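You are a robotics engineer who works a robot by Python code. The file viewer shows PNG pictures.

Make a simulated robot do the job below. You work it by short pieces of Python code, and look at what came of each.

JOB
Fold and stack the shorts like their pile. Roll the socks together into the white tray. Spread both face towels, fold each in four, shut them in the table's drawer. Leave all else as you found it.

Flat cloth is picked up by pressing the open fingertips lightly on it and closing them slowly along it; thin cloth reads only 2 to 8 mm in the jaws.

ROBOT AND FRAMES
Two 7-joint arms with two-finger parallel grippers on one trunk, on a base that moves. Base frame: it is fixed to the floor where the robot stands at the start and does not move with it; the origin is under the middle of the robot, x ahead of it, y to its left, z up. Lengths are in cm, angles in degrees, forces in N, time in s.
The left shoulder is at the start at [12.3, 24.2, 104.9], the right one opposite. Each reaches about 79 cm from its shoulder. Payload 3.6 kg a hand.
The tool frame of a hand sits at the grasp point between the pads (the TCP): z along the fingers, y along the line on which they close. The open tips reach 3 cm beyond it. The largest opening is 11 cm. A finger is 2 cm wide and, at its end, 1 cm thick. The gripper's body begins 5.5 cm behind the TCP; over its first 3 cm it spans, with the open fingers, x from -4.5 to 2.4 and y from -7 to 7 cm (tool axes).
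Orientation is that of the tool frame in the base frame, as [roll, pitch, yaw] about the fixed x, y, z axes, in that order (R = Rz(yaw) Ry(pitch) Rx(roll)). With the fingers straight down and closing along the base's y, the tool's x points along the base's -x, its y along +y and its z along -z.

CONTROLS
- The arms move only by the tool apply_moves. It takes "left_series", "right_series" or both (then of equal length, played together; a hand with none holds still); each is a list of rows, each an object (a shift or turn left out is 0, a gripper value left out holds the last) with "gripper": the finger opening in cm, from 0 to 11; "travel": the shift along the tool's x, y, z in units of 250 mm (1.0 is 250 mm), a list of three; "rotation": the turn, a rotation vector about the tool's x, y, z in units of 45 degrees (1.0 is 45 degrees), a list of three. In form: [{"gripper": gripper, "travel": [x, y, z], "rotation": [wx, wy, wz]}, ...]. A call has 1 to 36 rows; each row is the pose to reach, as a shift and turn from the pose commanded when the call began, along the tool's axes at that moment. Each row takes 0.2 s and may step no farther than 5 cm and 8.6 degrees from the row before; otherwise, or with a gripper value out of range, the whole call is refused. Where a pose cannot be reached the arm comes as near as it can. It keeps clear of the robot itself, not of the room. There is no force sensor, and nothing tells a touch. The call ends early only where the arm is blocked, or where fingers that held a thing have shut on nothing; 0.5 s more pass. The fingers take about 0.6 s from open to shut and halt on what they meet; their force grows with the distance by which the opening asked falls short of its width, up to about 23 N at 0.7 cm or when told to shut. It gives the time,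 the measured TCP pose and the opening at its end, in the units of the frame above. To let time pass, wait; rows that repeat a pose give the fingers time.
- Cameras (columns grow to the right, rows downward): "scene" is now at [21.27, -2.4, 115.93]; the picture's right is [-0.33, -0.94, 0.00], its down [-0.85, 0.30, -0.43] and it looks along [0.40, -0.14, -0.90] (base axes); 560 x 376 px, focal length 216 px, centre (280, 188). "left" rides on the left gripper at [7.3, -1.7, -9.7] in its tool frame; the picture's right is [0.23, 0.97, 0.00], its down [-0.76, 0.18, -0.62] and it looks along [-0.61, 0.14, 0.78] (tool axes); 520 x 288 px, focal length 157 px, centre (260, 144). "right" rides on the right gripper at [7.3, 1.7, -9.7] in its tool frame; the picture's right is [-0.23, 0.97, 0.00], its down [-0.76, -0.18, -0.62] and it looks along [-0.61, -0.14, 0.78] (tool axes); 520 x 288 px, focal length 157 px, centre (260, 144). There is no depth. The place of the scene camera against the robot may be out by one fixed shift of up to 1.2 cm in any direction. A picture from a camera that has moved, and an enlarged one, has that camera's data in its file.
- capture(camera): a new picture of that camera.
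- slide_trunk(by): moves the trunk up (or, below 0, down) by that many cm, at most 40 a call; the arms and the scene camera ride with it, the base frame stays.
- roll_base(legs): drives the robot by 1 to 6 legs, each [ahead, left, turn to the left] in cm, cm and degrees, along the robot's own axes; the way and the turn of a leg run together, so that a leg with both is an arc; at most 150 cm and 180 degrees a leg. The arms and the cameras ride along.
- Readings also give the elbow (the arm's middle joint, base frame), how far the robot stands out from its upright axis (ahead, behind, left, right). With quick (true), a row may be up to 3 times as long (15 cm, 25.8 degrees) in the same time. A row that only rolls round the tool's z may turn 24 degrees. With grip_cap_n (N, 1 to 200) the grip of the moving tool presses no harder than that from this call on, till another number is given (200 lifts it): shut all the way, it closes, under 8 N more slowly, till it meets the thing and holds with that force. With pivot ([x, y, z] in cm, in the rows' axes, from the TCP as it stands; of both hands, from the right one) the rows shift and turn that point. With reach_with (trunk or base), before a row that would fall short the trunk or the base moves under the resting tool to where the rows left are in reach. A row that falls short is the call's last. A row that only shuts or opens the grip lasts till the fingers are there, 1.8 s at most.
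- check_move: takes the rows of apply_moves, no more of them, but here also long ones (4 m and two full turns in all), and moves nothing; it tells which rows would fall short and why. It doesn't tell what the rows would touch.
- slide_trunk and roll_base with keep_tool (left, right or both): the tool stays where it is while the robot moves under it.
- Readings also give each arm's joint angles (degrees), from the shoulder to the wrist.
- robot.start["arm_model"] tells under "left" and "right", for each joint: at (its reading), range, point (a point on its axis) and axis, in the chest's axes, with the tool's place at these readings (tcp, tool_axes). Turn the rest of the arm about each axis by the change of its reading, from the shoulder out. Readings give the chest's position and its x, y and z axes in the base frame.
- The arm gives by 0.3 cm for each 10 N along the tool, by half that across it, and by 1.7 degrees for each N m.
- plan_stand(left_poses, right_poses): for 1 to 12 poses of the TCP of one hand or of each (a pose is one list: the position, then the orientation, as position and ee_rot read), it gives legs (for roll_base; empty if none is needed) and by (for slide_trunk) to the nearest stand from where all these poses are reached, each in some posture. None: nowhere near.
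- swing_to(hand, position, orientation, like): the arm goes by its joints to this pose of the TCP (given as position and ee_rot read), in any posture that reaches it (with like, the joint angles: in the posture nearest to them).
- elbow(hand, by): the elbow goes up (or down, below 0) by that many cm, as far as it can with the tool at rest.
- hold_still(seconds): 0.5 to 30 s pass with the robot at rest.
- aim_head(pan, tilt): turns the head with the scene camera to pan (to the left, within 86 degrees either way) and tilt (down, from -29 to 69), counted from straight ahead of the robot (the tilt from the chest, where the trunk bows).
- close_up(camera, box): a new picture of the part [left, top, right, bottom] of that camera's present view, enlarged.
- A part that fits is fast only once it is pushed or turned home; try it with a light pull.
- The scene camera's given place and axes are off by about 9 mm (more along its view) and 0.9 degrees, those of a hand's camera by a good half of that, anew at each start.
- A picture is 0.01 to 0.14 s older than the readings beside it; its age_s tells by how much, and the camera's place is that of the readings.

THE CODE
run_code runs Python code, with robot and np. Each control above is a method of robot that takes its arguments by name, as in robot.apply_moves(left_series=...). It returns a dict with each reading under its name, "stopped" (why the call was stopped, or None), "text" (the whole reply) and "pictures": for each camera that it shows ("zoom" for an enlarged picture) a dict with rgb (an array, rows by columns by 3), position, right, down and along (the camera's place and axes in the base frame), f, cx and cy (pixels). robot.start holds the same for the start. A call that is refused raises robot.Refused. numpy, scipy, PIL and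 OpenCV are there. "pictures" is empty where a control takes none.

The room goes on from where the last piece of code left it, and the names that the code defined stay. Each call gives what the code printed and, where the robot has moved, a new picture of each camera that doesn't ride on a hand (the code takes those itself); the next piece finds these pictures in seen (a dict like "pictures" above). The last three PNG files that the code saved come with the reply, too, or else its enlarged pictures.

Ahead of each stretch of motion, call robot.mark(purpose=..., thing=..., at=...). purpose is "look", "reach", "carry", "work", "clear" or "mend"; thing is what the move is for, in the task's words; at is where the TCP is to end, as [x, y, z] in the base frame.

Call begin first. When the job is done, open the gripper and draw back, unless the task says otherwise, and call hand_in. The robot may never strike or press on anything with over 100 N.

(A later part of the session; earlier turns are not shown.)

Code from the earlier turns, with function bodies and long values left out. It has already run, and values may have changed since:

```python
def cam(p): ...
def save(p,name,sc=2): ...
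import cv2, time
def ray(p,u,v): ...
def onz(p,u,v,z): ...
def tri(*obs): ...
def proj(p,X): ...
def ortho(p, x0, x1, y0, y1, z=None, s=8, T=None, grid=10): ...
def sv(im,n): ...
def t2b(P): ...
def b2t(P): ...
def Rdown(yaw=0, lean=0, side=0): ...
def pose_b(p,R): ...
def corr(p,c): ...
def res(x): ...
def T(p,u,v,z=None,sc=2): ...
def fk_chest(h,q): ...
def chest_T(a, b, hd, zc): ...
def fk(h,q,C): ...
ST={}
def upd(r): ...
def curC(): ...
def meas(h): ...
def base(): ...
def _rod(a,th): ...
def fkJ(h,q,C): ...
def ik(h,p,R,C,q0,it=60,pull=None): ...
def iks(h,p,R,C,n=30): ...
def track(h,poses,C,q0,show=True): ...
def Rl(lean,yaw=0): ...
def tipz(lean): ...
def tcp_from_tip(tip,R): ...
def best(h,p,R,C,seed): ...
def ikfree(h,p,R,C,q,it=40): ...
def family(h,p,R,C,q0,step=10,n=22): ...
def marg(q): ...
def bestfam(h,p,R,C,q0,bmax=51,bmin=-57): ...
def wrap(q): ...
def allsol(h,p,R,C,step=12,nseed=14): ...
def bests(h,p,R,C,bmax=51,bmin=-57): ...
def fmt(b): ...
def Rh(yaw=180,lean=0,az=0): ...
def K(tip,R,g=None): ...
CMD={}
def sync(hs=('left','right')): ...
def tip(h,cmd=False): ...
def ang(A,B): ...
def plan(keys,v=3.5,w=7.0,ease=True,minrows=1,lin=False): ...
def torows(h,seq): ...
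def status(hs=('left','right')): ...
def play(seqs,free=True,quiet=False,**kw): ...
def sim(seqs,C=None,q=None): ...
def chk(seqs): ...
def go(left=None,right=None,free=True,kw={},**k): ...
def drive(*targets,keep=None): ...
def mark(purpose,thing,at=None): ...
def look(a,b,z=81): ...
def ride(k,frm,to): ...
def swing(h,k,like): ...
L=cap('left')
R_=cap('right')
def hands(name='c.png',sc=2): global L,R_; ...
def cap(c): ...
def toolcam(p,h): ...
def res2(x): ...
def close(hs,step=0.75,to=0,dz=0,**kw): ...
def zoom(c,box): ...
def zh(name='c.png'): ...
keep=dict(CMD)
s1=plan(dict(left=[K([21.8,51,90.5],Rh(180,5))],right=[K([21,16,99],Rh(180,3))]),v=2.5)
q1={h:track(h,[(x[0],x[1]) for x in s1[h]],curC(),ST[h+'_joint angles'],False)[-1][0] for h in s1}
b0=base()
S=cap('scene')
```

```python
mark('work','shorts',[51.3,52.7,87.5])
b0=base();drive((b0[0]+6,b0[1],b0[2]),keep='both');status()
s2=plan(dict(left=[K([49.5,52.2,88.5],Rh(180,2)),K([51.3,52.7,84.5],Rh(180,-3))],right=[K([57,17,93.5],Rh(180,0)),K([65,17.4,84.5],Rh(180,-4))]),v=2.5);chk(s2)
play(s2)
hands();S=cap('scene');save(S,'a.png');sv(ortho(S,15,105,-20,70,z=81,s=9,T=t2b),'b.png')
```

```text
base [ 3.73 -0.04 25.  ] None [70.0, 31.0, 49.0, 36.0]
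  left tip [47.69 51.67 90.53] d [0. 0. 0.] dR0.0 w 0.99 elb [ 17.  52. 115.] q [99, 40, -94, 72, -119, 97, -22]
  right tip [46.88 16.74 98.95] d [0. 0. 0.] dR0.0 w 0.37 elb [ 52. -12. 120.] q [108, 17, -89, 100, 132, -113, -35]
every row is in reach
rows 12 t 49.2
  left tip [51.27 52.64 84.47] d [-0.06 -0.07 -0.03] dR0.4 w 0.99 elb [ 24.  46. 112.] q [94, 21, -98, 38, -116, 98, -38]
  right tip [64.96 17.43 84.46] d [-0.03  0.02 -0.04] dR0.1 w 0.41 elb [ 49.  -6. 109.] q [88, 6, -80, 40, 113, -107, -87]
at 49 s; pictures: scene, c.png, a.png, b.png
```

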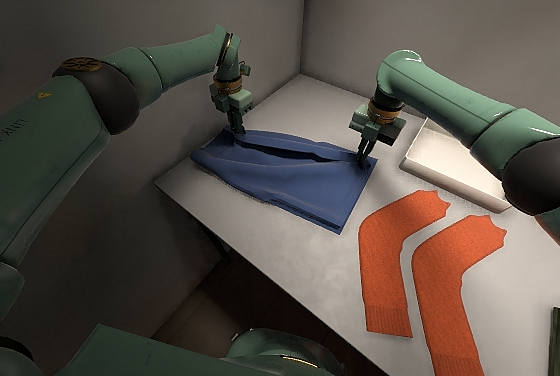

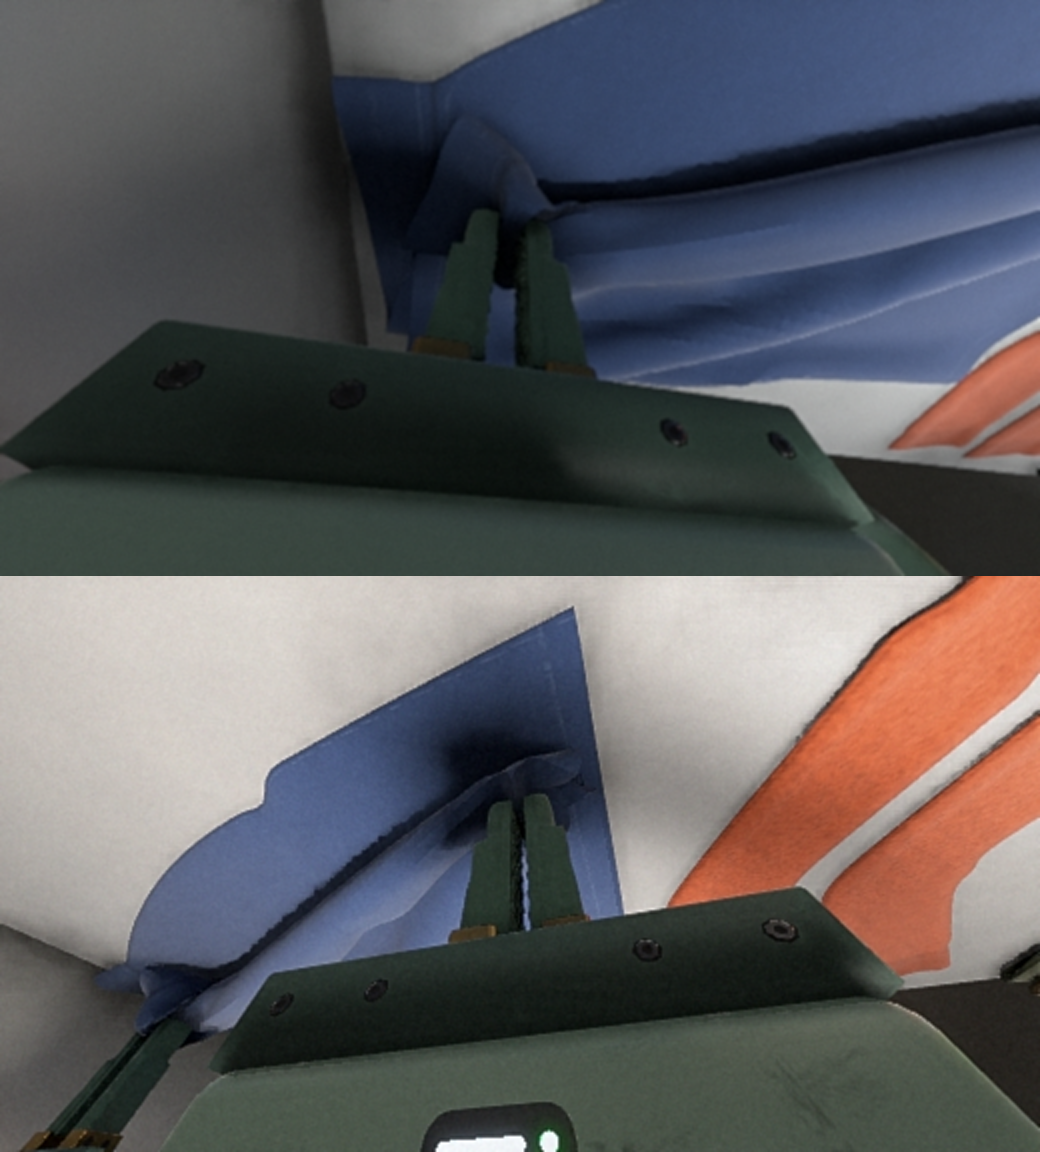

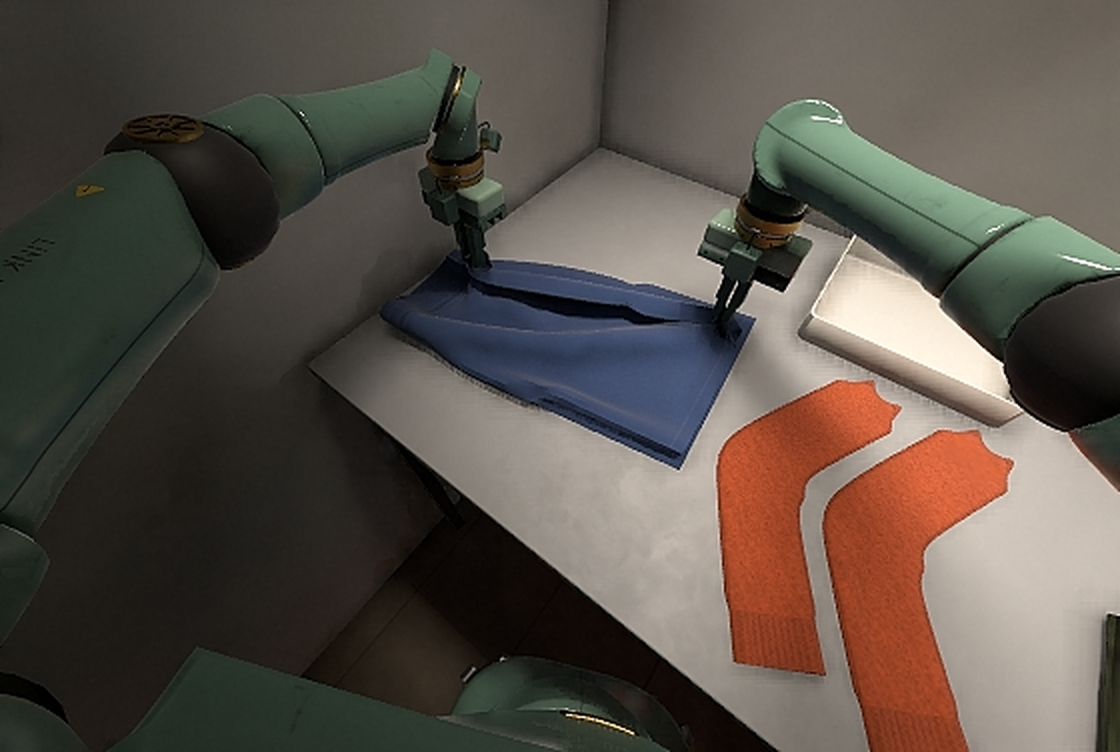

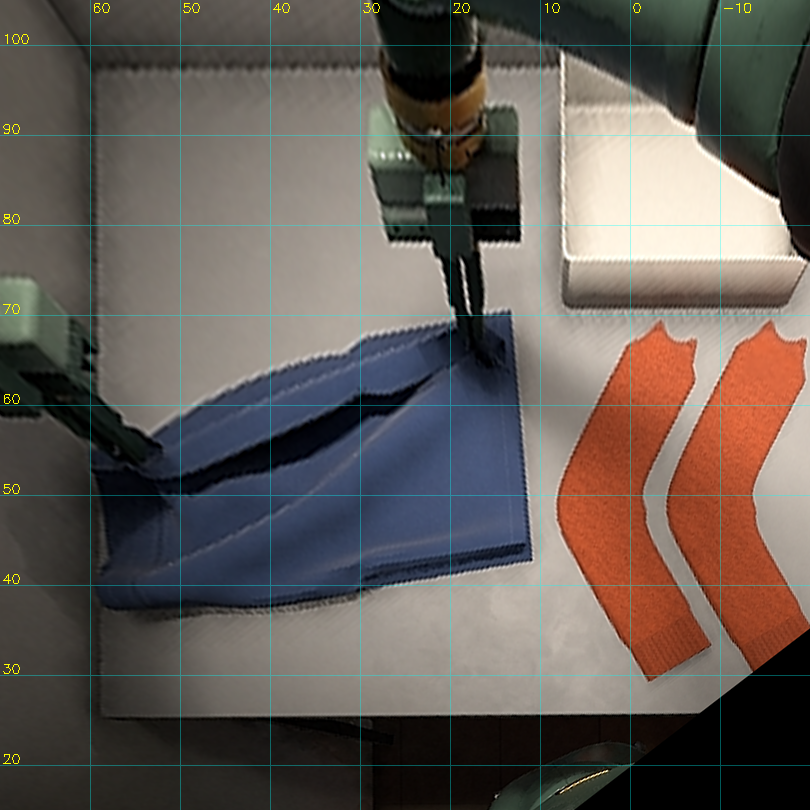

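```python
mark('clear','shorts',[49,50,96])
go(left=[K([51,52.5,84.7],Rh(180,-3),3),K([51,51.5,89],Rh(180,0),4),K([49.5,50,93],Rh(180,5),5)],right=[K([64.7,17.4,84.7],Rh(180,-4),3),K([64.7,17.4,89],Rh(180,0),4),K([64,17.4,94],Rh(180,5),5)],v=[0.2,2.5,3])
hands();S=cap('scene');save(S,'a.png');sv(ortho(S,15,105,-20,70,z=81,s=9,T=t2b),'b.png')
```

```text
rows 7 t 51.2
  left tip [49.51 50.02 93.08] d [0.03 0.02 0.08] dR0.5 w 5.07 elb [ 19.  51. 116.] q [102, 36, -95, 69, -118, 100, -23]
  right tip [63.97 17.37 94.07] d [-0.04 -0.02  0.07] dR0.2 w 5.1 elb [ 51.  -9. 114.] q [97, 13, -83, 63, 117, -114, -68]
at 51 s; pictures: scene, c.png, a.png, b.png
```

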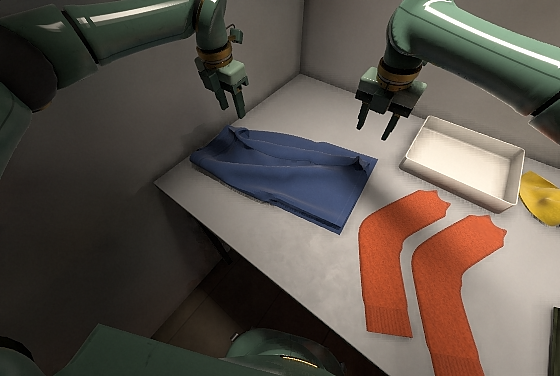

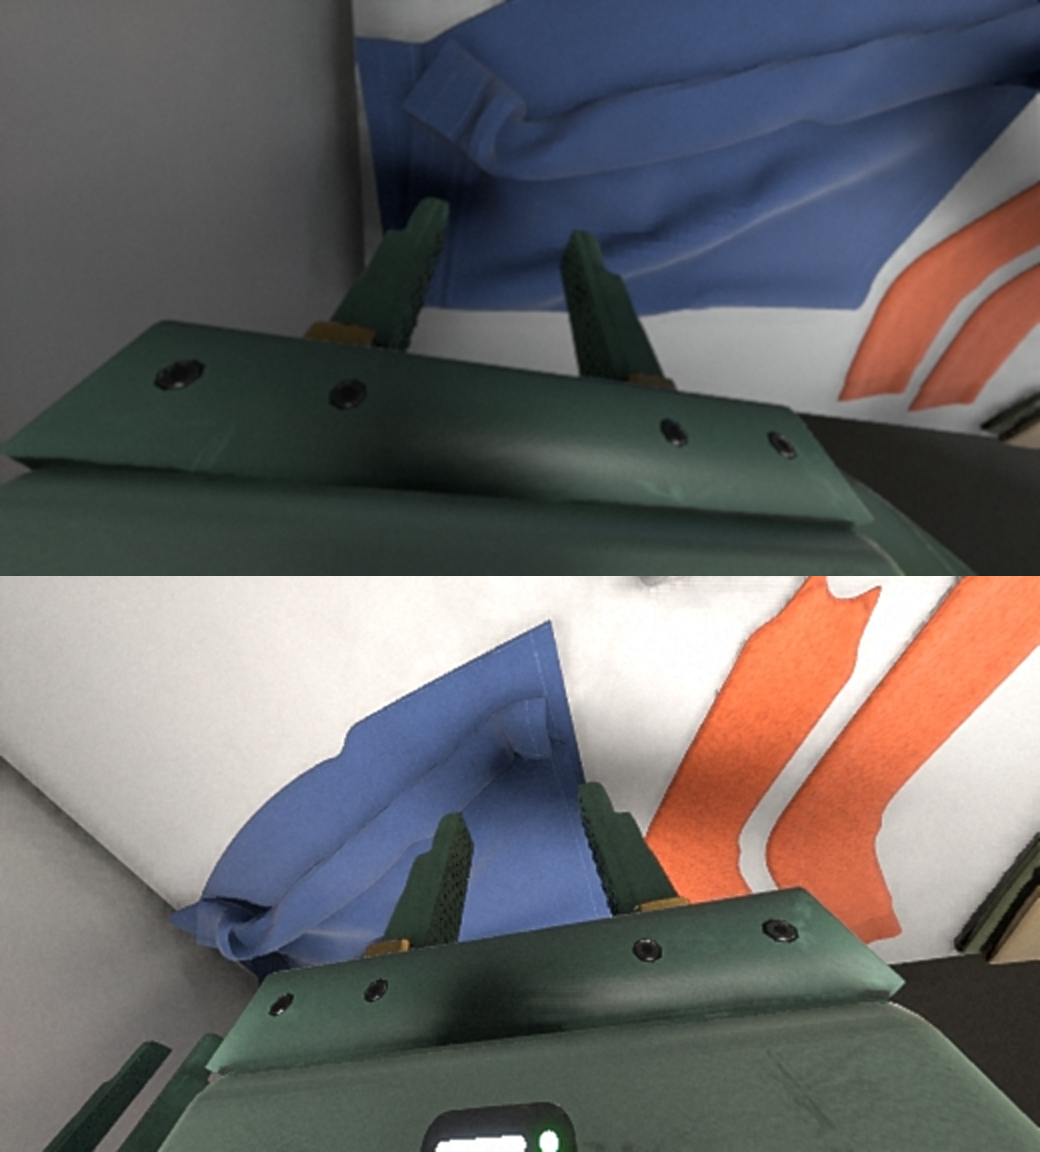

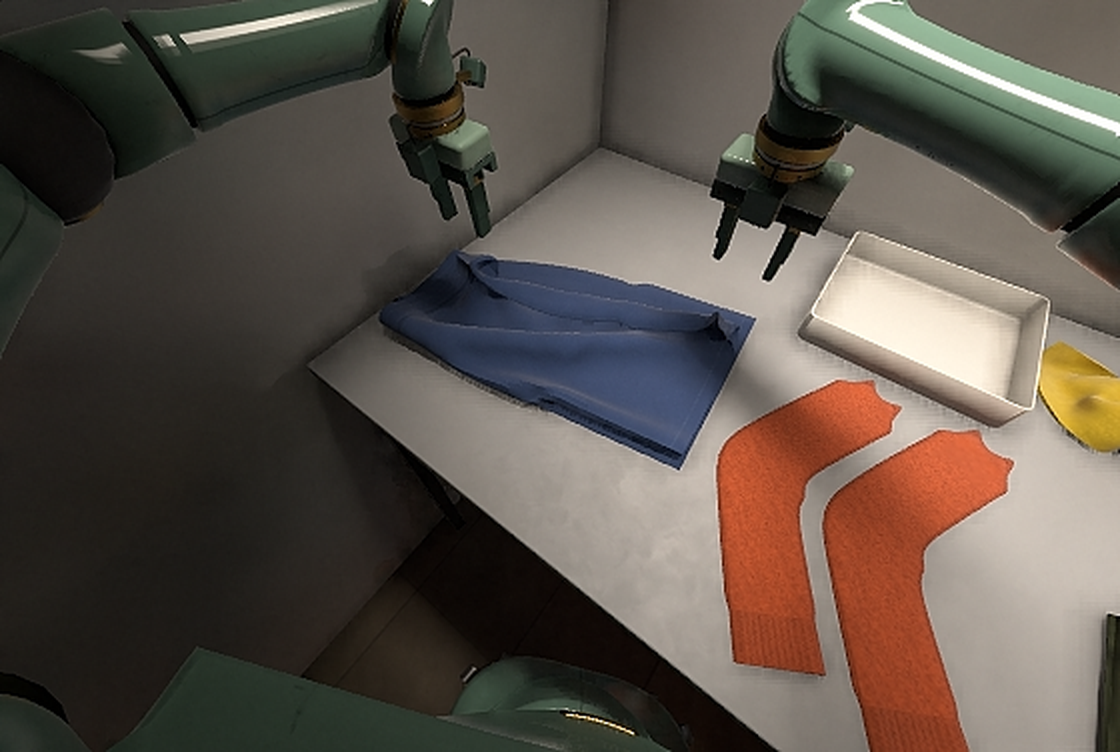

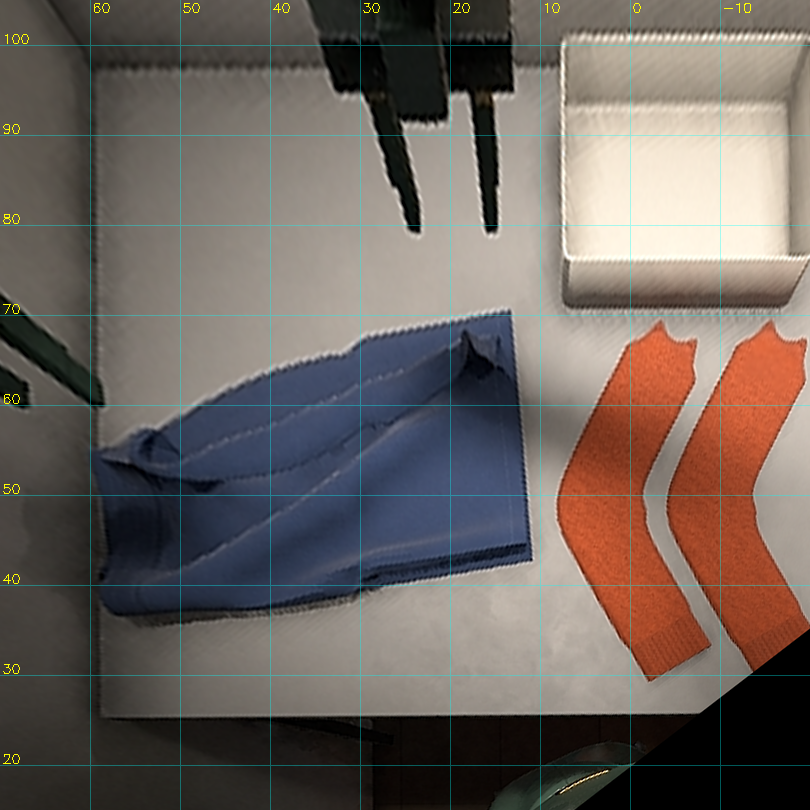

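```python
def gam(im,g=0.65): return ((np.asarray(im)/255.)**g*255).astype(np.uint8)
def up(im,s=2): return cv2.resize(np.asarray(im),None,fx=s,fy=s,interpolation=cv2.INTER_CUBIC)
Z=zoom('scene',[180,110,390,245]);sv(up(gam(Z['rgb'])),'a.png')
ZL=zoom('left',[170,0,470,166]);ZR=zoom('right',[70,10,370,200])
sv(np.vstack([up(gam(ZL['rgb'])),up(gam(ZR['rgb']))]),'c.png')
sv(np.vstack([gam(ortho(p,33,73,8,63,z=81.5,s=12,T=t2b,grid=5)) for p in(Z,L,R_)]),'b.png')
```

```text
at 51 s; pictures: a.png, c.png, b.png
```

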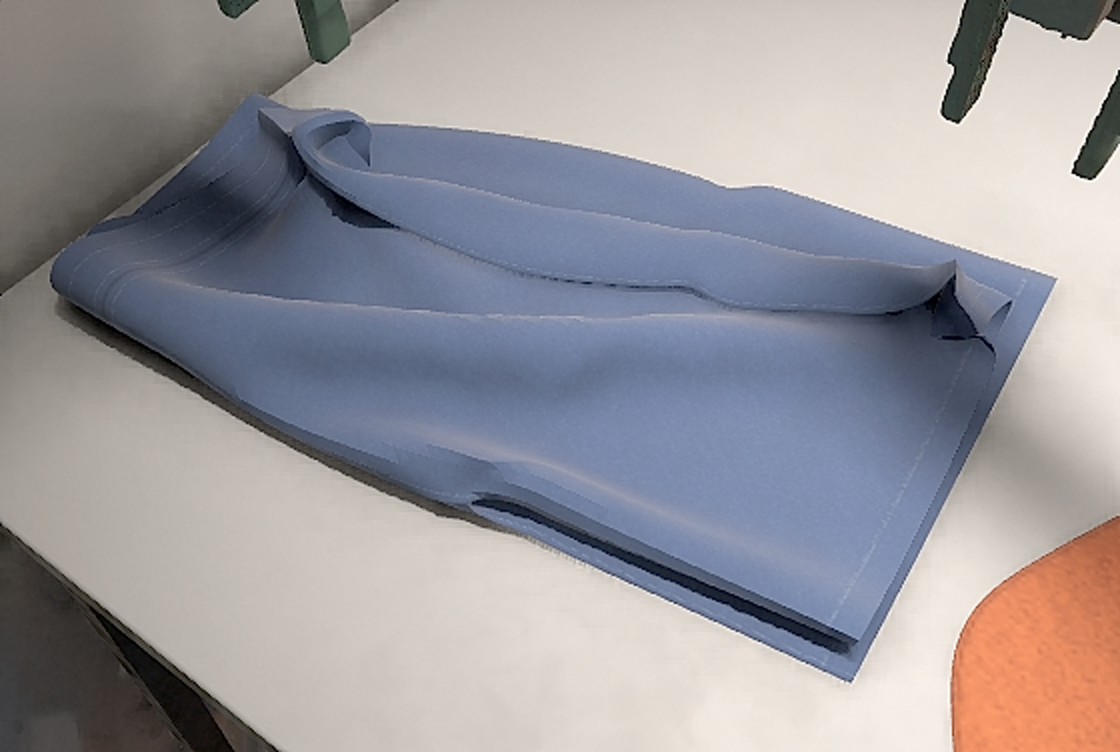

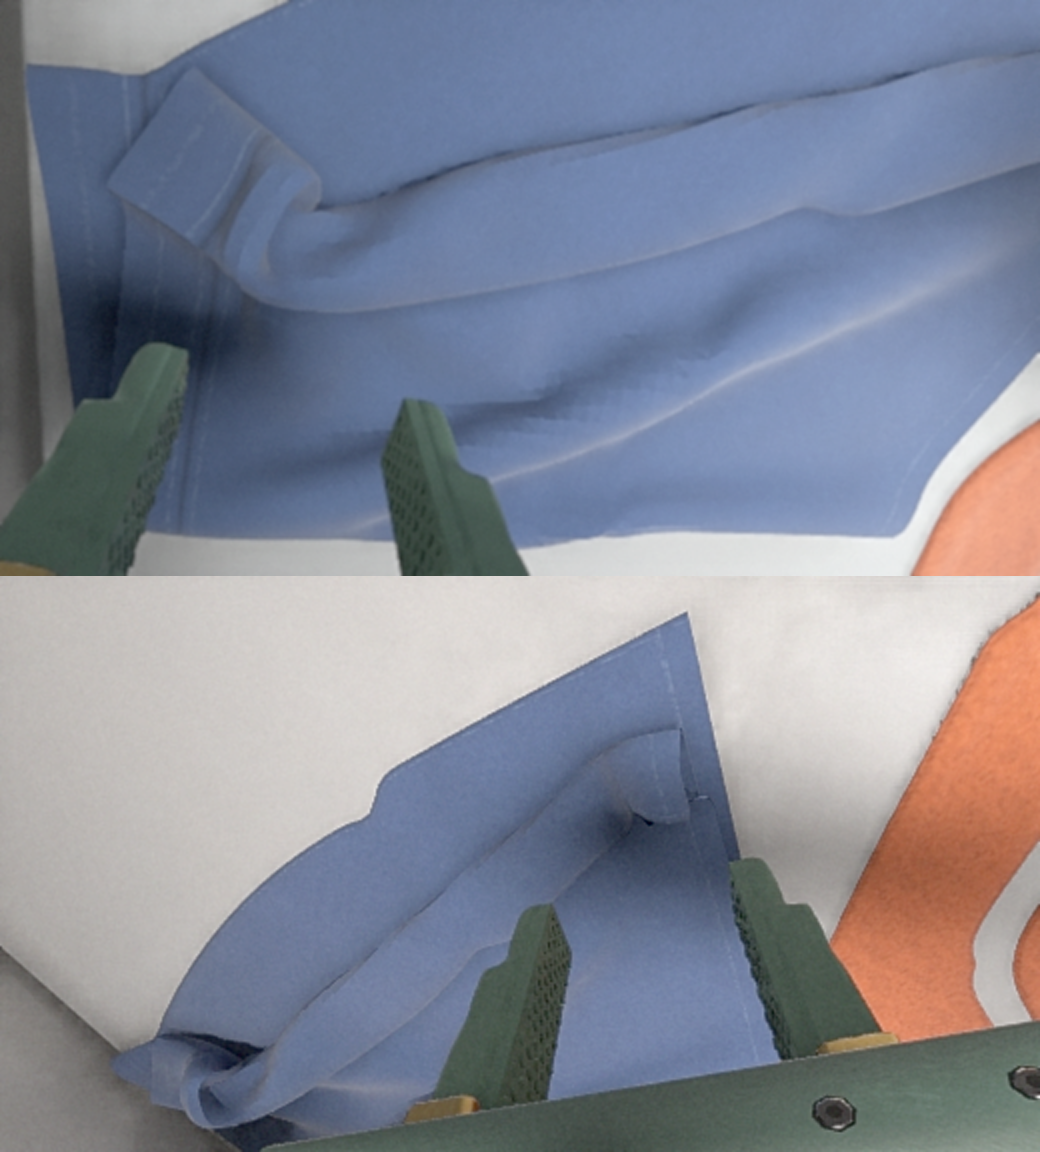

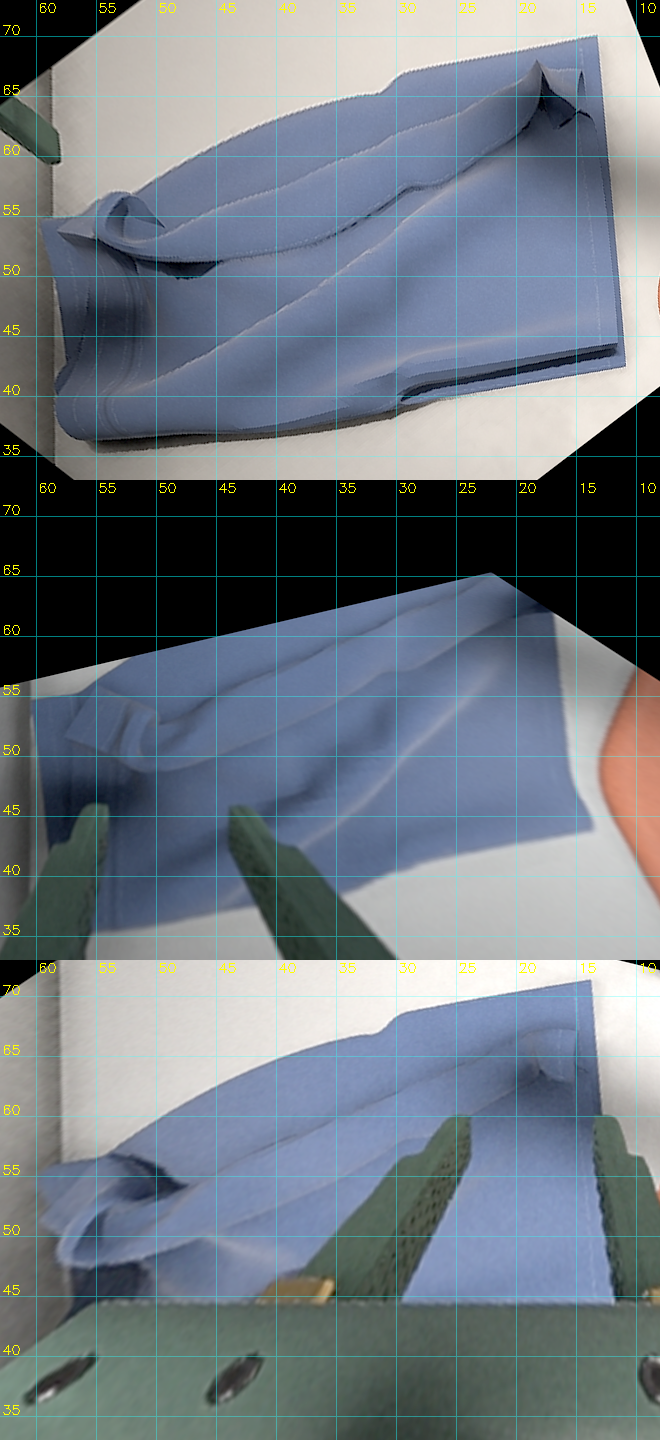

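```python
# heights of a few points
for n,a,b in [('waistcorner',(260,110),(108,186)),('notch',(693,288),(805,207)),('crease waist',(368,168),(318,208))]:
    X,e=tri((Z,a[0]/2,a[1]/2),(ZL,b[0]/2,b[1]/2));print(n,b2t(X),e)
X,e=tri((Z,1011/2,302/2),(ZR,681/2,(729-576)/2));print('hem crease',b2t(X),e)
X,e=tri((Z,1057/2,279/2),(ZR,687/2,(611-576)/2));print('low hem corner',b2t(X),e)
F2=(9,4,31);C2=chest_T(*F2,115.6)
for p in [K([46.5,45,81],Rh(200,0)),K([58,49,81],Rh(200,5)),K([41,34.5,81],Rh(185,0))]:
    f=family('left',p[0],p[1],C2,ST['left_joint angles'],8,8)
    print(p[0]);
    for q,e in sorted(f,key=lambda x:x[1][2])[::2]:
        if marg(q)>5:print('  ',q.round(0),e.round(0))
for p in [K([57.5,24.3,81],Rh(200,0)),K([68.5,28,81],Rh(200,0)),K([62,36,81],Rh(185,0))]:
    print(ik('right',p[0],p[1],C2,ST['right_joint angles'])[:2])
```

```text
waistcorner [52.23 56.78 83.3 ] [0.46885568988764015, 0.46885568988764986]
notch [57.7  29.43 80.27] [0.7393028192710246, 0.7393028192710306]
crease waist [53.19 49.37 81.9 ] [0.6070093961162815, 0.6070093961162699]
hem crease [67.14 14.72 81.34] [0.1365668830218941, 0.13656688302192171]
low hem corner [71.55 13.52 80.11] [0.14129218481937864, 0.14129218481938044]
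[46.5 45.  84. ]
   [  71.   29.  -69.   88. -154.  115.    3.] [ 19.  53. 102.]
   [  76.   31.  -77.   88. -145.  108.    9.] [ 19.  54. 104.]
   [  82.   32.  -86.   88. -136.  101.   14.] [ 19.  55. 107.]
   [  88.   32.  -95.   88. -128.   94.   18.] [ 20.  55. 109.]
   [  94.   31. -104.   88. -120.   87.   22.] [ 21.  55. 112.]
   [ 100.   29. -113.   88. -111.   79.   25.] [ 22.  55. 114.]
   [ 106.   26. -122.   88. -103.   72.   27.] [ 23.  54. 117.]
   [ 111.   23. -131.   88.  -93.   64.   28.] [ 24.  53. 119.]
[57.74 49.   83.99]
   [  77.   10.  -63.   46. -154.  103.  -12.] [ 27.  46. 104.]
   [  81.   11.  -72.   46. -143.   98.   -8.] [ 27.  47. 106.]
   [  84.   12.  -82.   46. -132.   93.   -5.] [ 27.  48. 107.]
   [  88.   12.  -92.   46. -122.   88.   -2.] [ 28.  48. 109.]
   [  92.   12. -101.   46. -111.   83.    0.] [ 28.  48. 110.]
   [  96.   11. -111.   46. -100.   78.    1.] [ 29.  48. 112.]
   [  99.    9. -121.   46.  -89.   73.    2.] [ 29.  47. 113.]
   [ 102.    7. -130.   46.  -77.   69.    1.] [ 30.  47. 114.]
[41.  34.5 84. ]
   [  68.   29.  -75.  109. -157.  120.    8.] [ 18.  53. 101.]
   [  74.   30.  -82.  109. -149.  112.   15.] [ 19.  53. 103.]
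   [  81.   30.  -90.  109. -142.  104.   21.] [ 20.  54. 106.]
   [  88.   30.  -98.  109. -134.   96.   26.] [ 21.  54. 109.]
   [  94.   28. -106.  109. -127.   88.   31.] [ 22.  54. 111.]
   [ 101.   26. -114.  109. -120.   80.   35.] [ 23.  54. 114.]
   [ 107.   23. -122.  109. -113.   71.   39.] [ 24.  53. 117.]
   [ 113.   19. -130.  109. -105.   62.   42.] [ 25.  51. 120.]
(array([  81.84,   20.18,  -86.08,   84.44,  105.6 , -103.74,  -72.22]), np.float64(0.0019369338777521096))
(array([  83.96,    5.6 ,  -79.48,   41.58,  103.85, -100.79, -102.41]), np.float64(0.005171159994467369))
(array([ 85.98, -14.75, -82.32,  19.08, 104.18, -96.74, -90.49]), np.float64(0.007375582881644263))
at 51 s; pictures: none, as the robot has not moved
```

```python
F2=(10,0.5,35)
mark('mend','shorts',[48,45,84])
kl=K([48,45,87],Rh(197,0),11);kr=K([57.5,24.7,87],Rh(205,0),11)
b0=base();a_,b_=ride(kl,F2,b0),ride(kr,F2,b0);print(a_[0],b_[0])
s=plan(dict(left=[a_],right=[b_]));sim(s)
play(s)
drive(F2);status()
```

```text
[48.87 37.18 90.  ] [54.7  15.54 90.  ]
   left 0 [49. 49. 96.] [ 102.   35.  -95.   70. -119.  100.  -20.] err0.0 elb [ 19.  51. 116.]
   left 1 [49. 47. 94.] [ 101.   34.  -95.   73. -120.  100.  -15.] err0.0 elb [ 19.  51. 115.]
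   left 2 [49. 44. 93.] [  99.   33.  -95.   76. -121.   99.   -8.] err0.0 elb [ 20.  50. 115.]
   left 3 [49. 41. 92.] [  98.   30.  -95.   79. -122.   99.   -2.] err0.0 elb [ 21.  49. 114.]
   left 4 [49. 38. 91.] [  96.   28.  -95.   80. -123.   99.    2.] err0.0 elb [ 22.  49. 113.]
   left 5 [49. 37. 90.] [  96.   27.  -95.   80. -123.  100.    5.] err0.0 elb [ 22.  48. 113.]
   left max elbow b 51 min 48, minz 113 maxerr 0.0 minmarg 41
   right 0 [63. 17. 96.] [  97.   14.  -83.   66.  117. -113.  -68.] err0.0 elb [ 51. -10. 114.]
   right 1 [61. 17. 95.] [  95.   16.  -84.   70.  117. -113.  -68.] err0.0 elb [ 52. -11. 113.]
   right 2 [59. 16. 94.] [  93.   18.  -84.   76.  116. -112.  -68.] err0.0 elb [ 52. -12. 112.]
   right 3 [57. 16. 92.] [  91.   19.  -84.   80.  116. -111.  -69.] err0.0 elb [ 52. -13. 111.]
   right 4 [56. 16. 91.] [  89.   20.  -85.   84.  115. -110.  -69.] err0.0 elb [ 52. -13. 110.]
   right 5 [55. 16. 90.] [  89.   20.  -85.   85.  114. -110.  -70.] err0.0 elb [ 52. -13. 109.]
   right max elbow b -10 min -13, minz 109 maxerr 0.0 minmarg 37
rows 6 t 52.8
  left tip [48.87 37.23 86.96] d [ 0.02  0.06 -0.04] dR0.3 w 10.98 elb [ 22.  48. 113.] q [96, 27, -95, 80, -123, 99, 4]
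  right tip [54.66 15.57 87.03] d [-0.03  0.03  0.03] dR0.2 w 11.02 elb [ 52. -13. 109.] q [88, 20, -84, 86, 114, -110, -69]
base [10.3   0.42 34.7 ] None [67.0, 32.0, 43.0, 39.0]
  left tip [47.96 45.03 86.99] d [0. 0. 0.] dR0.0 w 10.98 elb [ 20.  51. 113.] q [96, 27, -95, 80, -123, 99, 4]
  right tip [57.42 24.69 87.05] d [0. 0. 0.] dR0.0 w 11.02 elb [ 60.  -4. 109.] q [88, 20, -84, 86, 115, -110, -70]
at 54 s; pictures: scene
```

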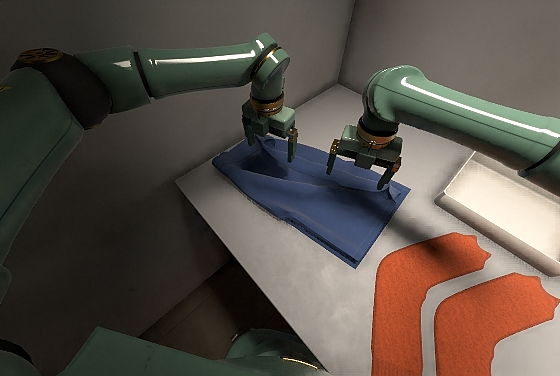

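```python
go(left=[K([48,45,82],Rh(197,0)),K([48,45,80.4],Rh(197,0))],right=[K([57.3,24.7,82],Rh(205,0)),K([57.3,24.7,80.7],Rh(205,0))],v=[2.5,0.8],free=False)
hands()
```

```text
rows 6 t 55.8
  left tip [47.99 45.   80.39] d [-0.01 -0.   -0.01] dR0.1 w 10.98 elb [ 20.  50. 109.] q [89, 26, -96, 76, -125, 92, 6]
  right tip [57.32 24.72 80.7 ] d [0.03 0.02 0.  ] dR0.1 w 10.98 elb [ 58.  -4. 106.] q [81, 19, -85, 82, 105, -104, -74]
at 56 s; pictures: scene, c.png
```

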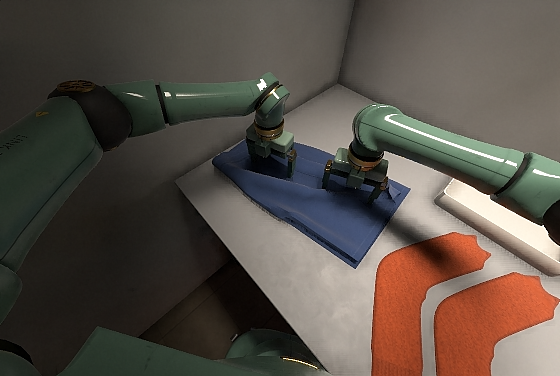

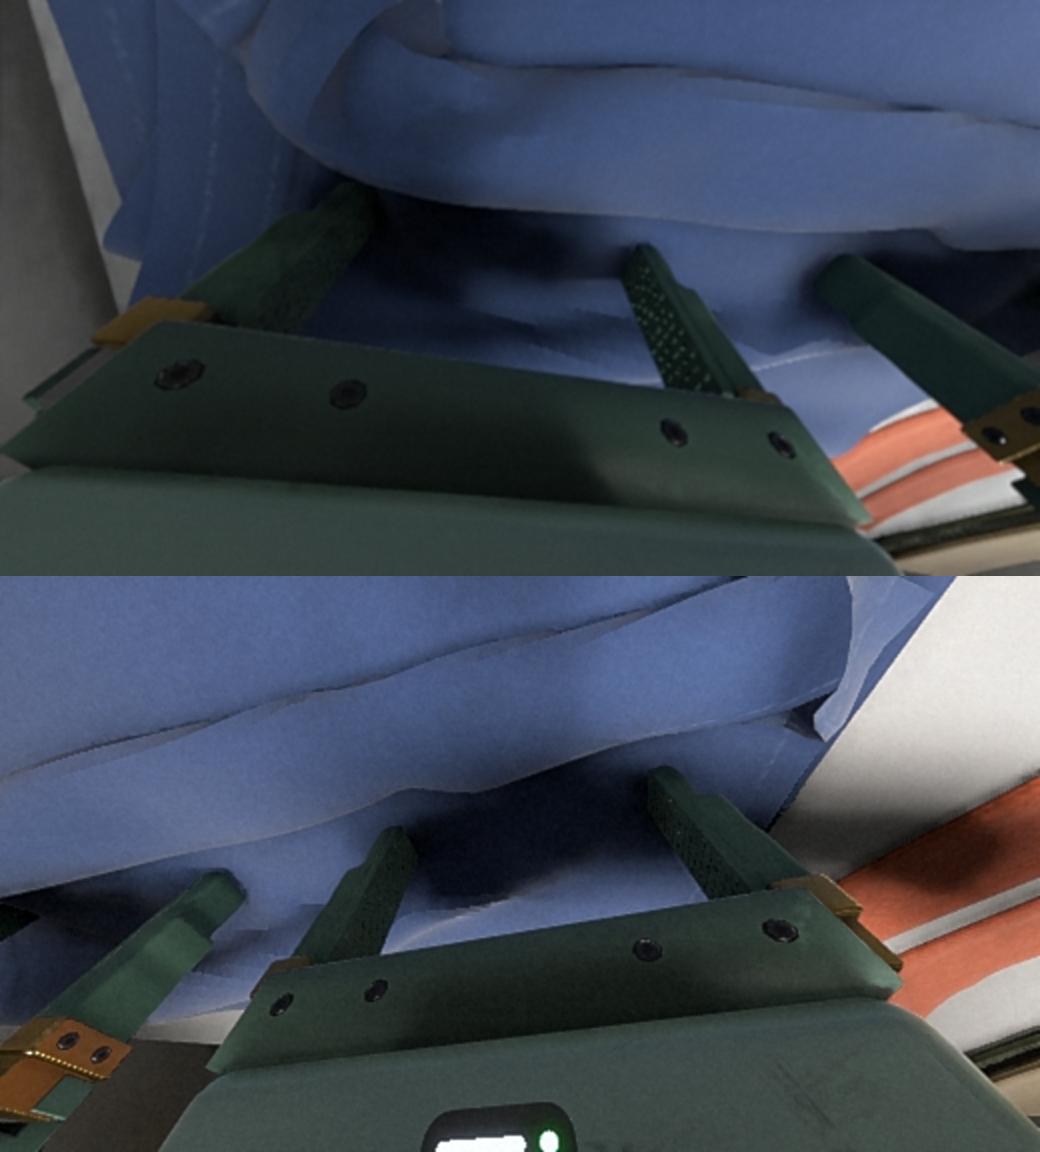

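```python
mark('mend','shorts',[58.8,49,83.4])
go(left=[K([53.6,47,80.35],Rh(197,0))],right=[K([63.1,26.2,80.65],Rh(205,0))],v=1.2,free=False)
hands()
```

```text
rows 7 t 57.9
  left tip [53.58 46.98 80.38] d [-0.02 -0.03  0.03] dR0.2 w 10.98 elb [ 25.  46. 109.] q [89, 13, -95, 51, -121, 92, -6]
  right tip [63.13 26.19 80.71] d [ 0.04 -0.01  0.06] dR0.2 w 11.02 elb [ 58.  -2. 106.] q [82, 15, -81, 65, 105, -104, -88]
at 58 s; pictures: scene, c.png
```

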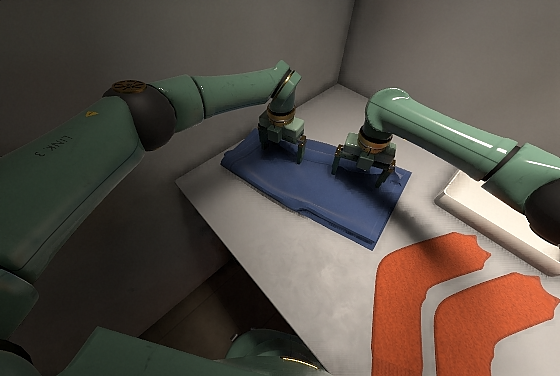

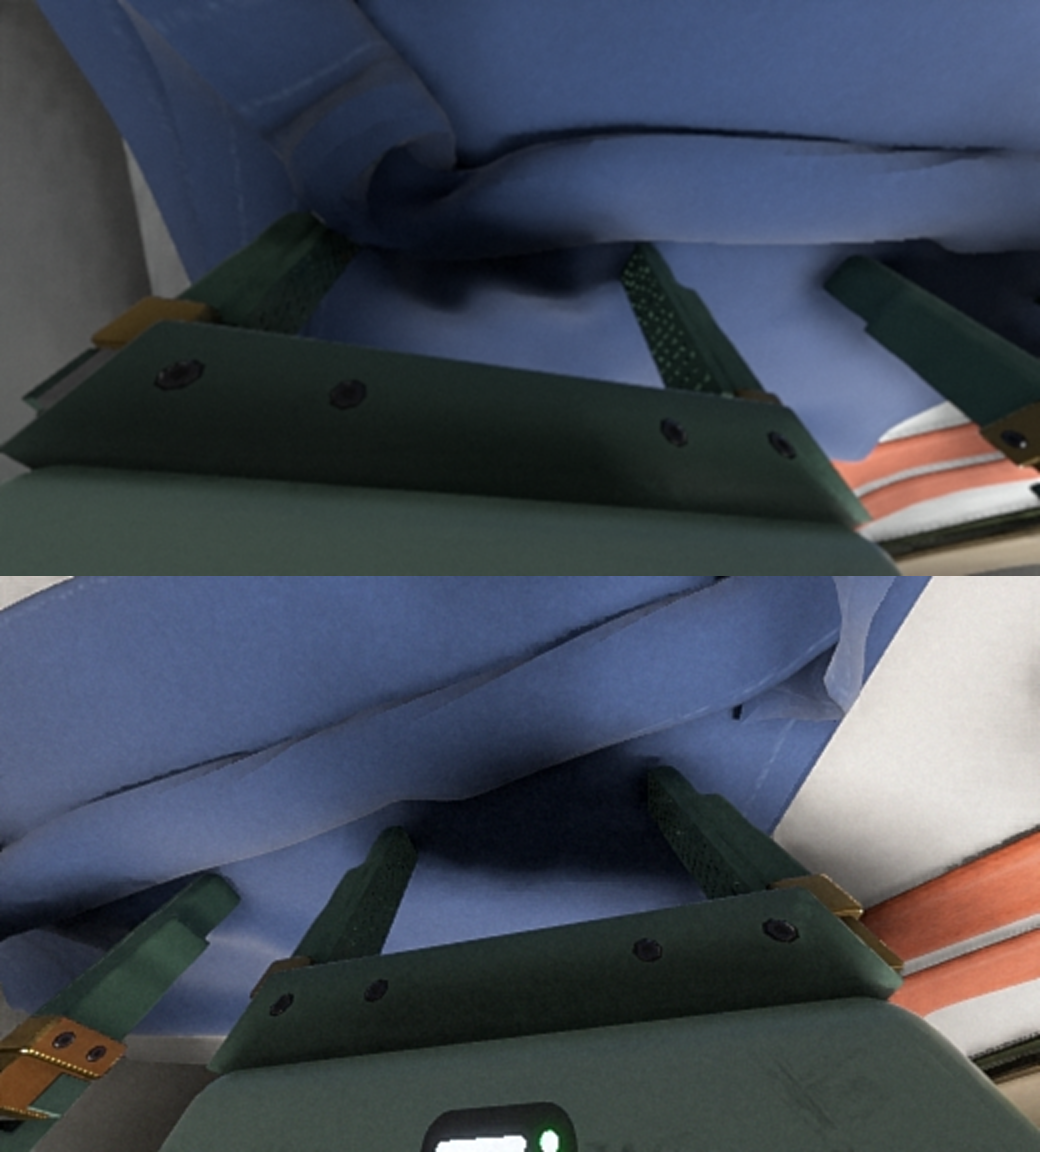

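```python
Z=zoom('scene',[205,115,425,262]);sv(up(gam(Z['rgb'])),'a.png')
sv(np.vstack([gam(ortho(p,35,82,8,64,z=81,s=12,T=t2b,grid=5)) for p in(Z,R_)]),'b.png')
```

```text
at 58 s; pictures: a.png, b.png
```

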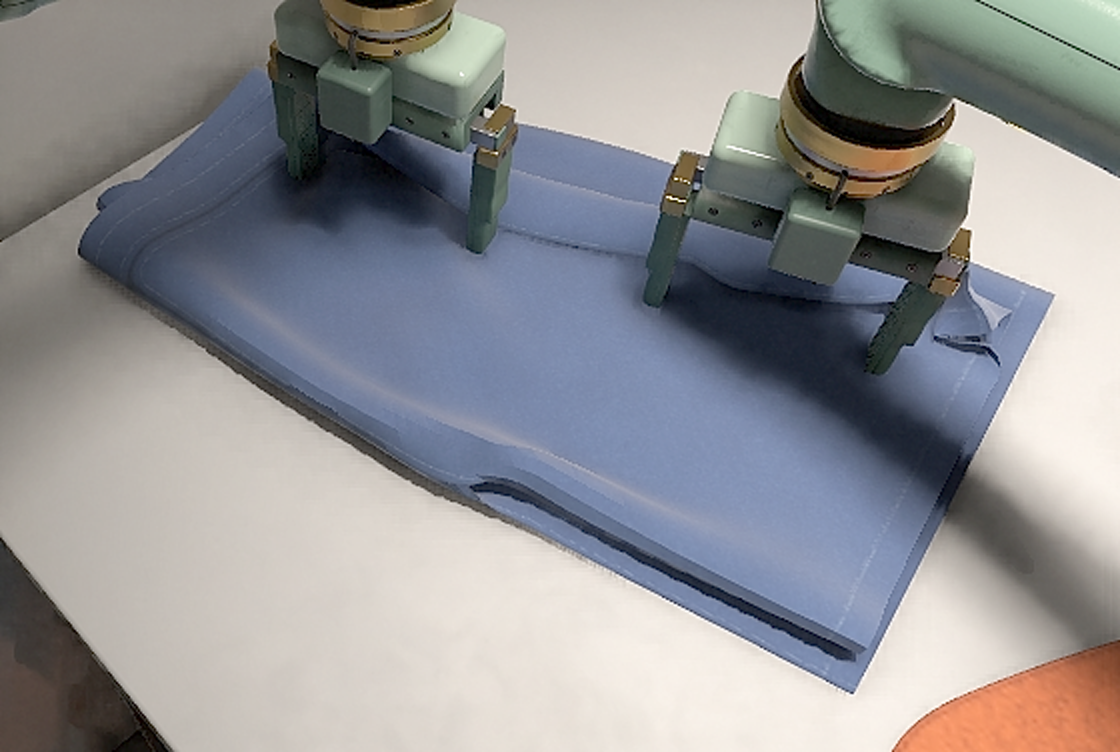

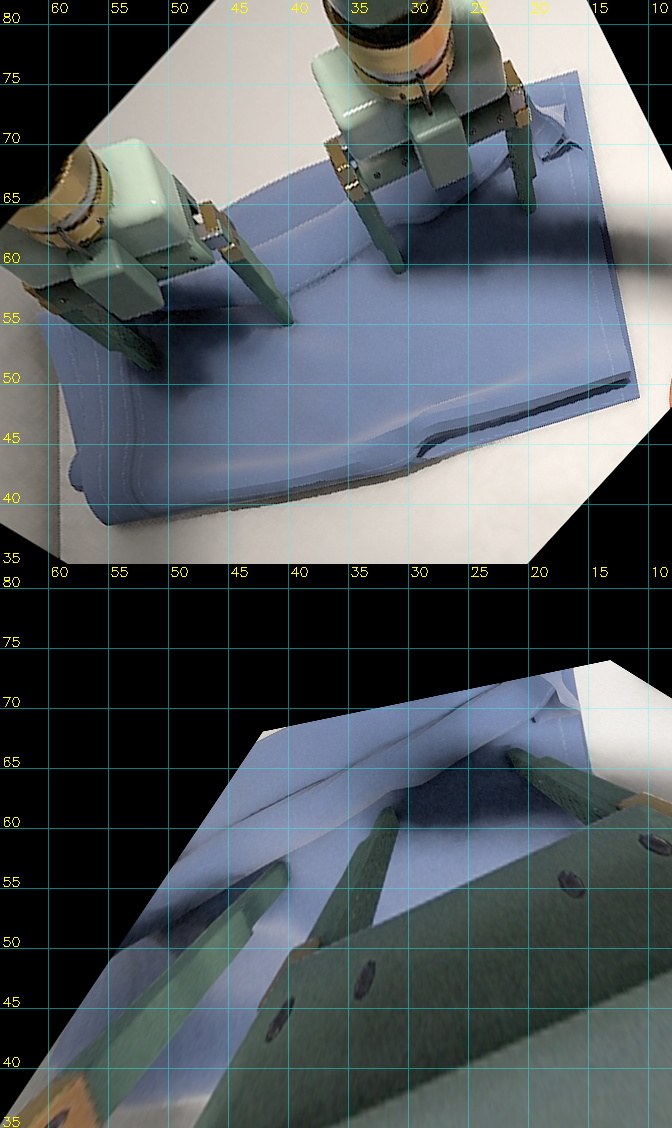

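```python
s=plan(dict(left=[K([58.6,48.5,80.45],Rh(197,7,17))],right=[K([56.3,24.3,80.6],Rh(203,0))]),v=1.2);chk(s)
play(s,free=False)
hands();Z=zoom('scene',[205,115,425,262]);sv(up(gam(Z['rgb'])),'a.png')
```

```text
every row is in reach
rows 8 t 60.1
  left tip [58.62 48.53 80.49] d [0.03 0.03 0.04] dR0.2 w 10.98 elb [ 28.  42. 109.] q [88, 4, -92, 33, -120, 85, -13]
  right tip [56.31 24.3  80.65] d [ 0.   -0.01  0.05] dR0.1 w 11.02 elb [ 59.  -5. 105.] q [81, 19, -85, 85, 105, -105, -70]
at 60 s; pictures: scene, c.png, a.png
```

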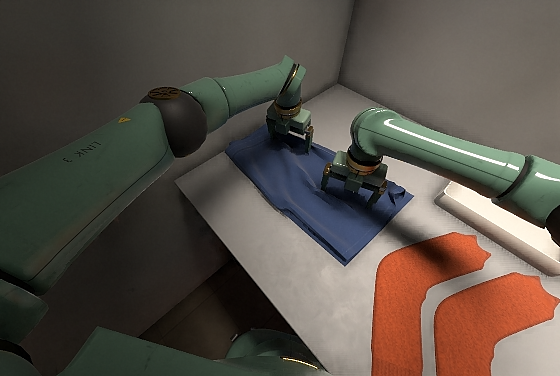

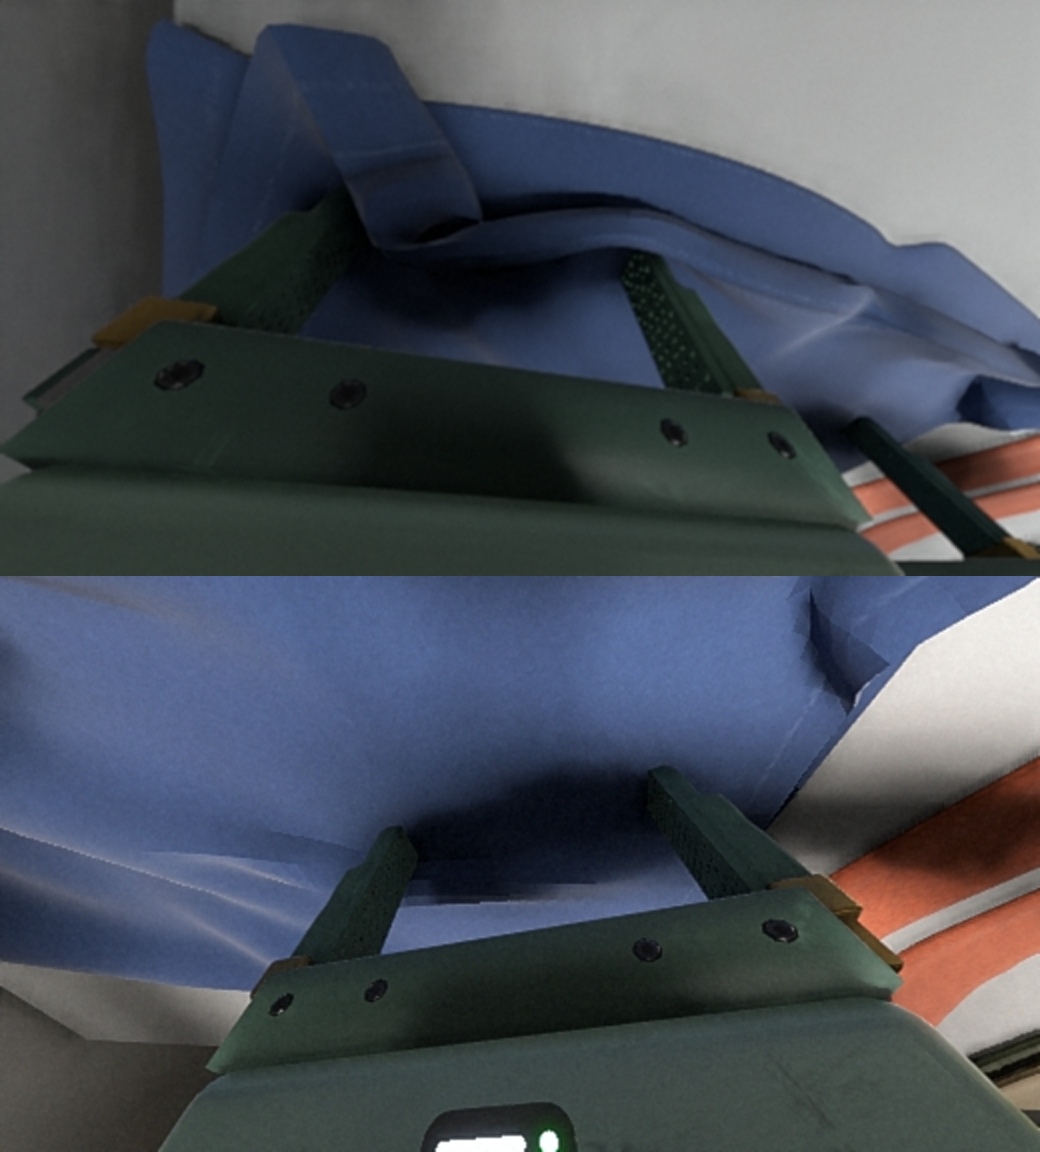

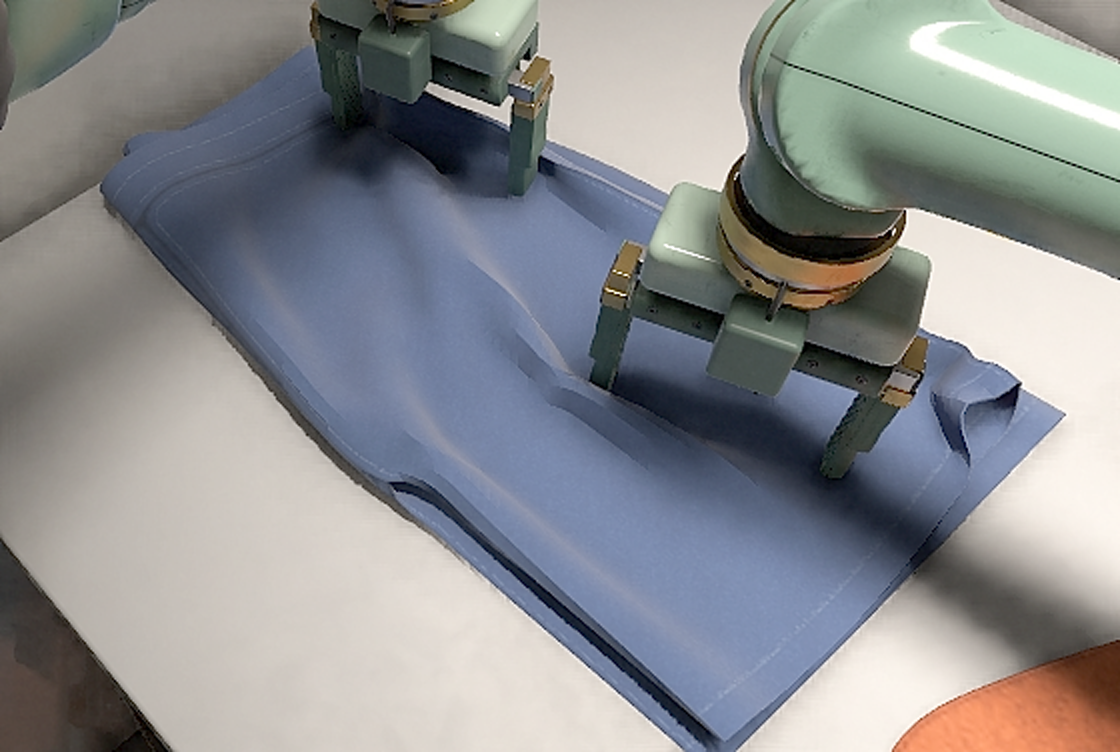

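```python
S=cap('scene')
sv(np.vstack([gam(ortho(p,35,75,6,64,z=81,s=12,T=t2b,grid=5)) for p in(Z,L,R_)]),'b.png')
```

```text
at 60 s; pictures: b.png
```

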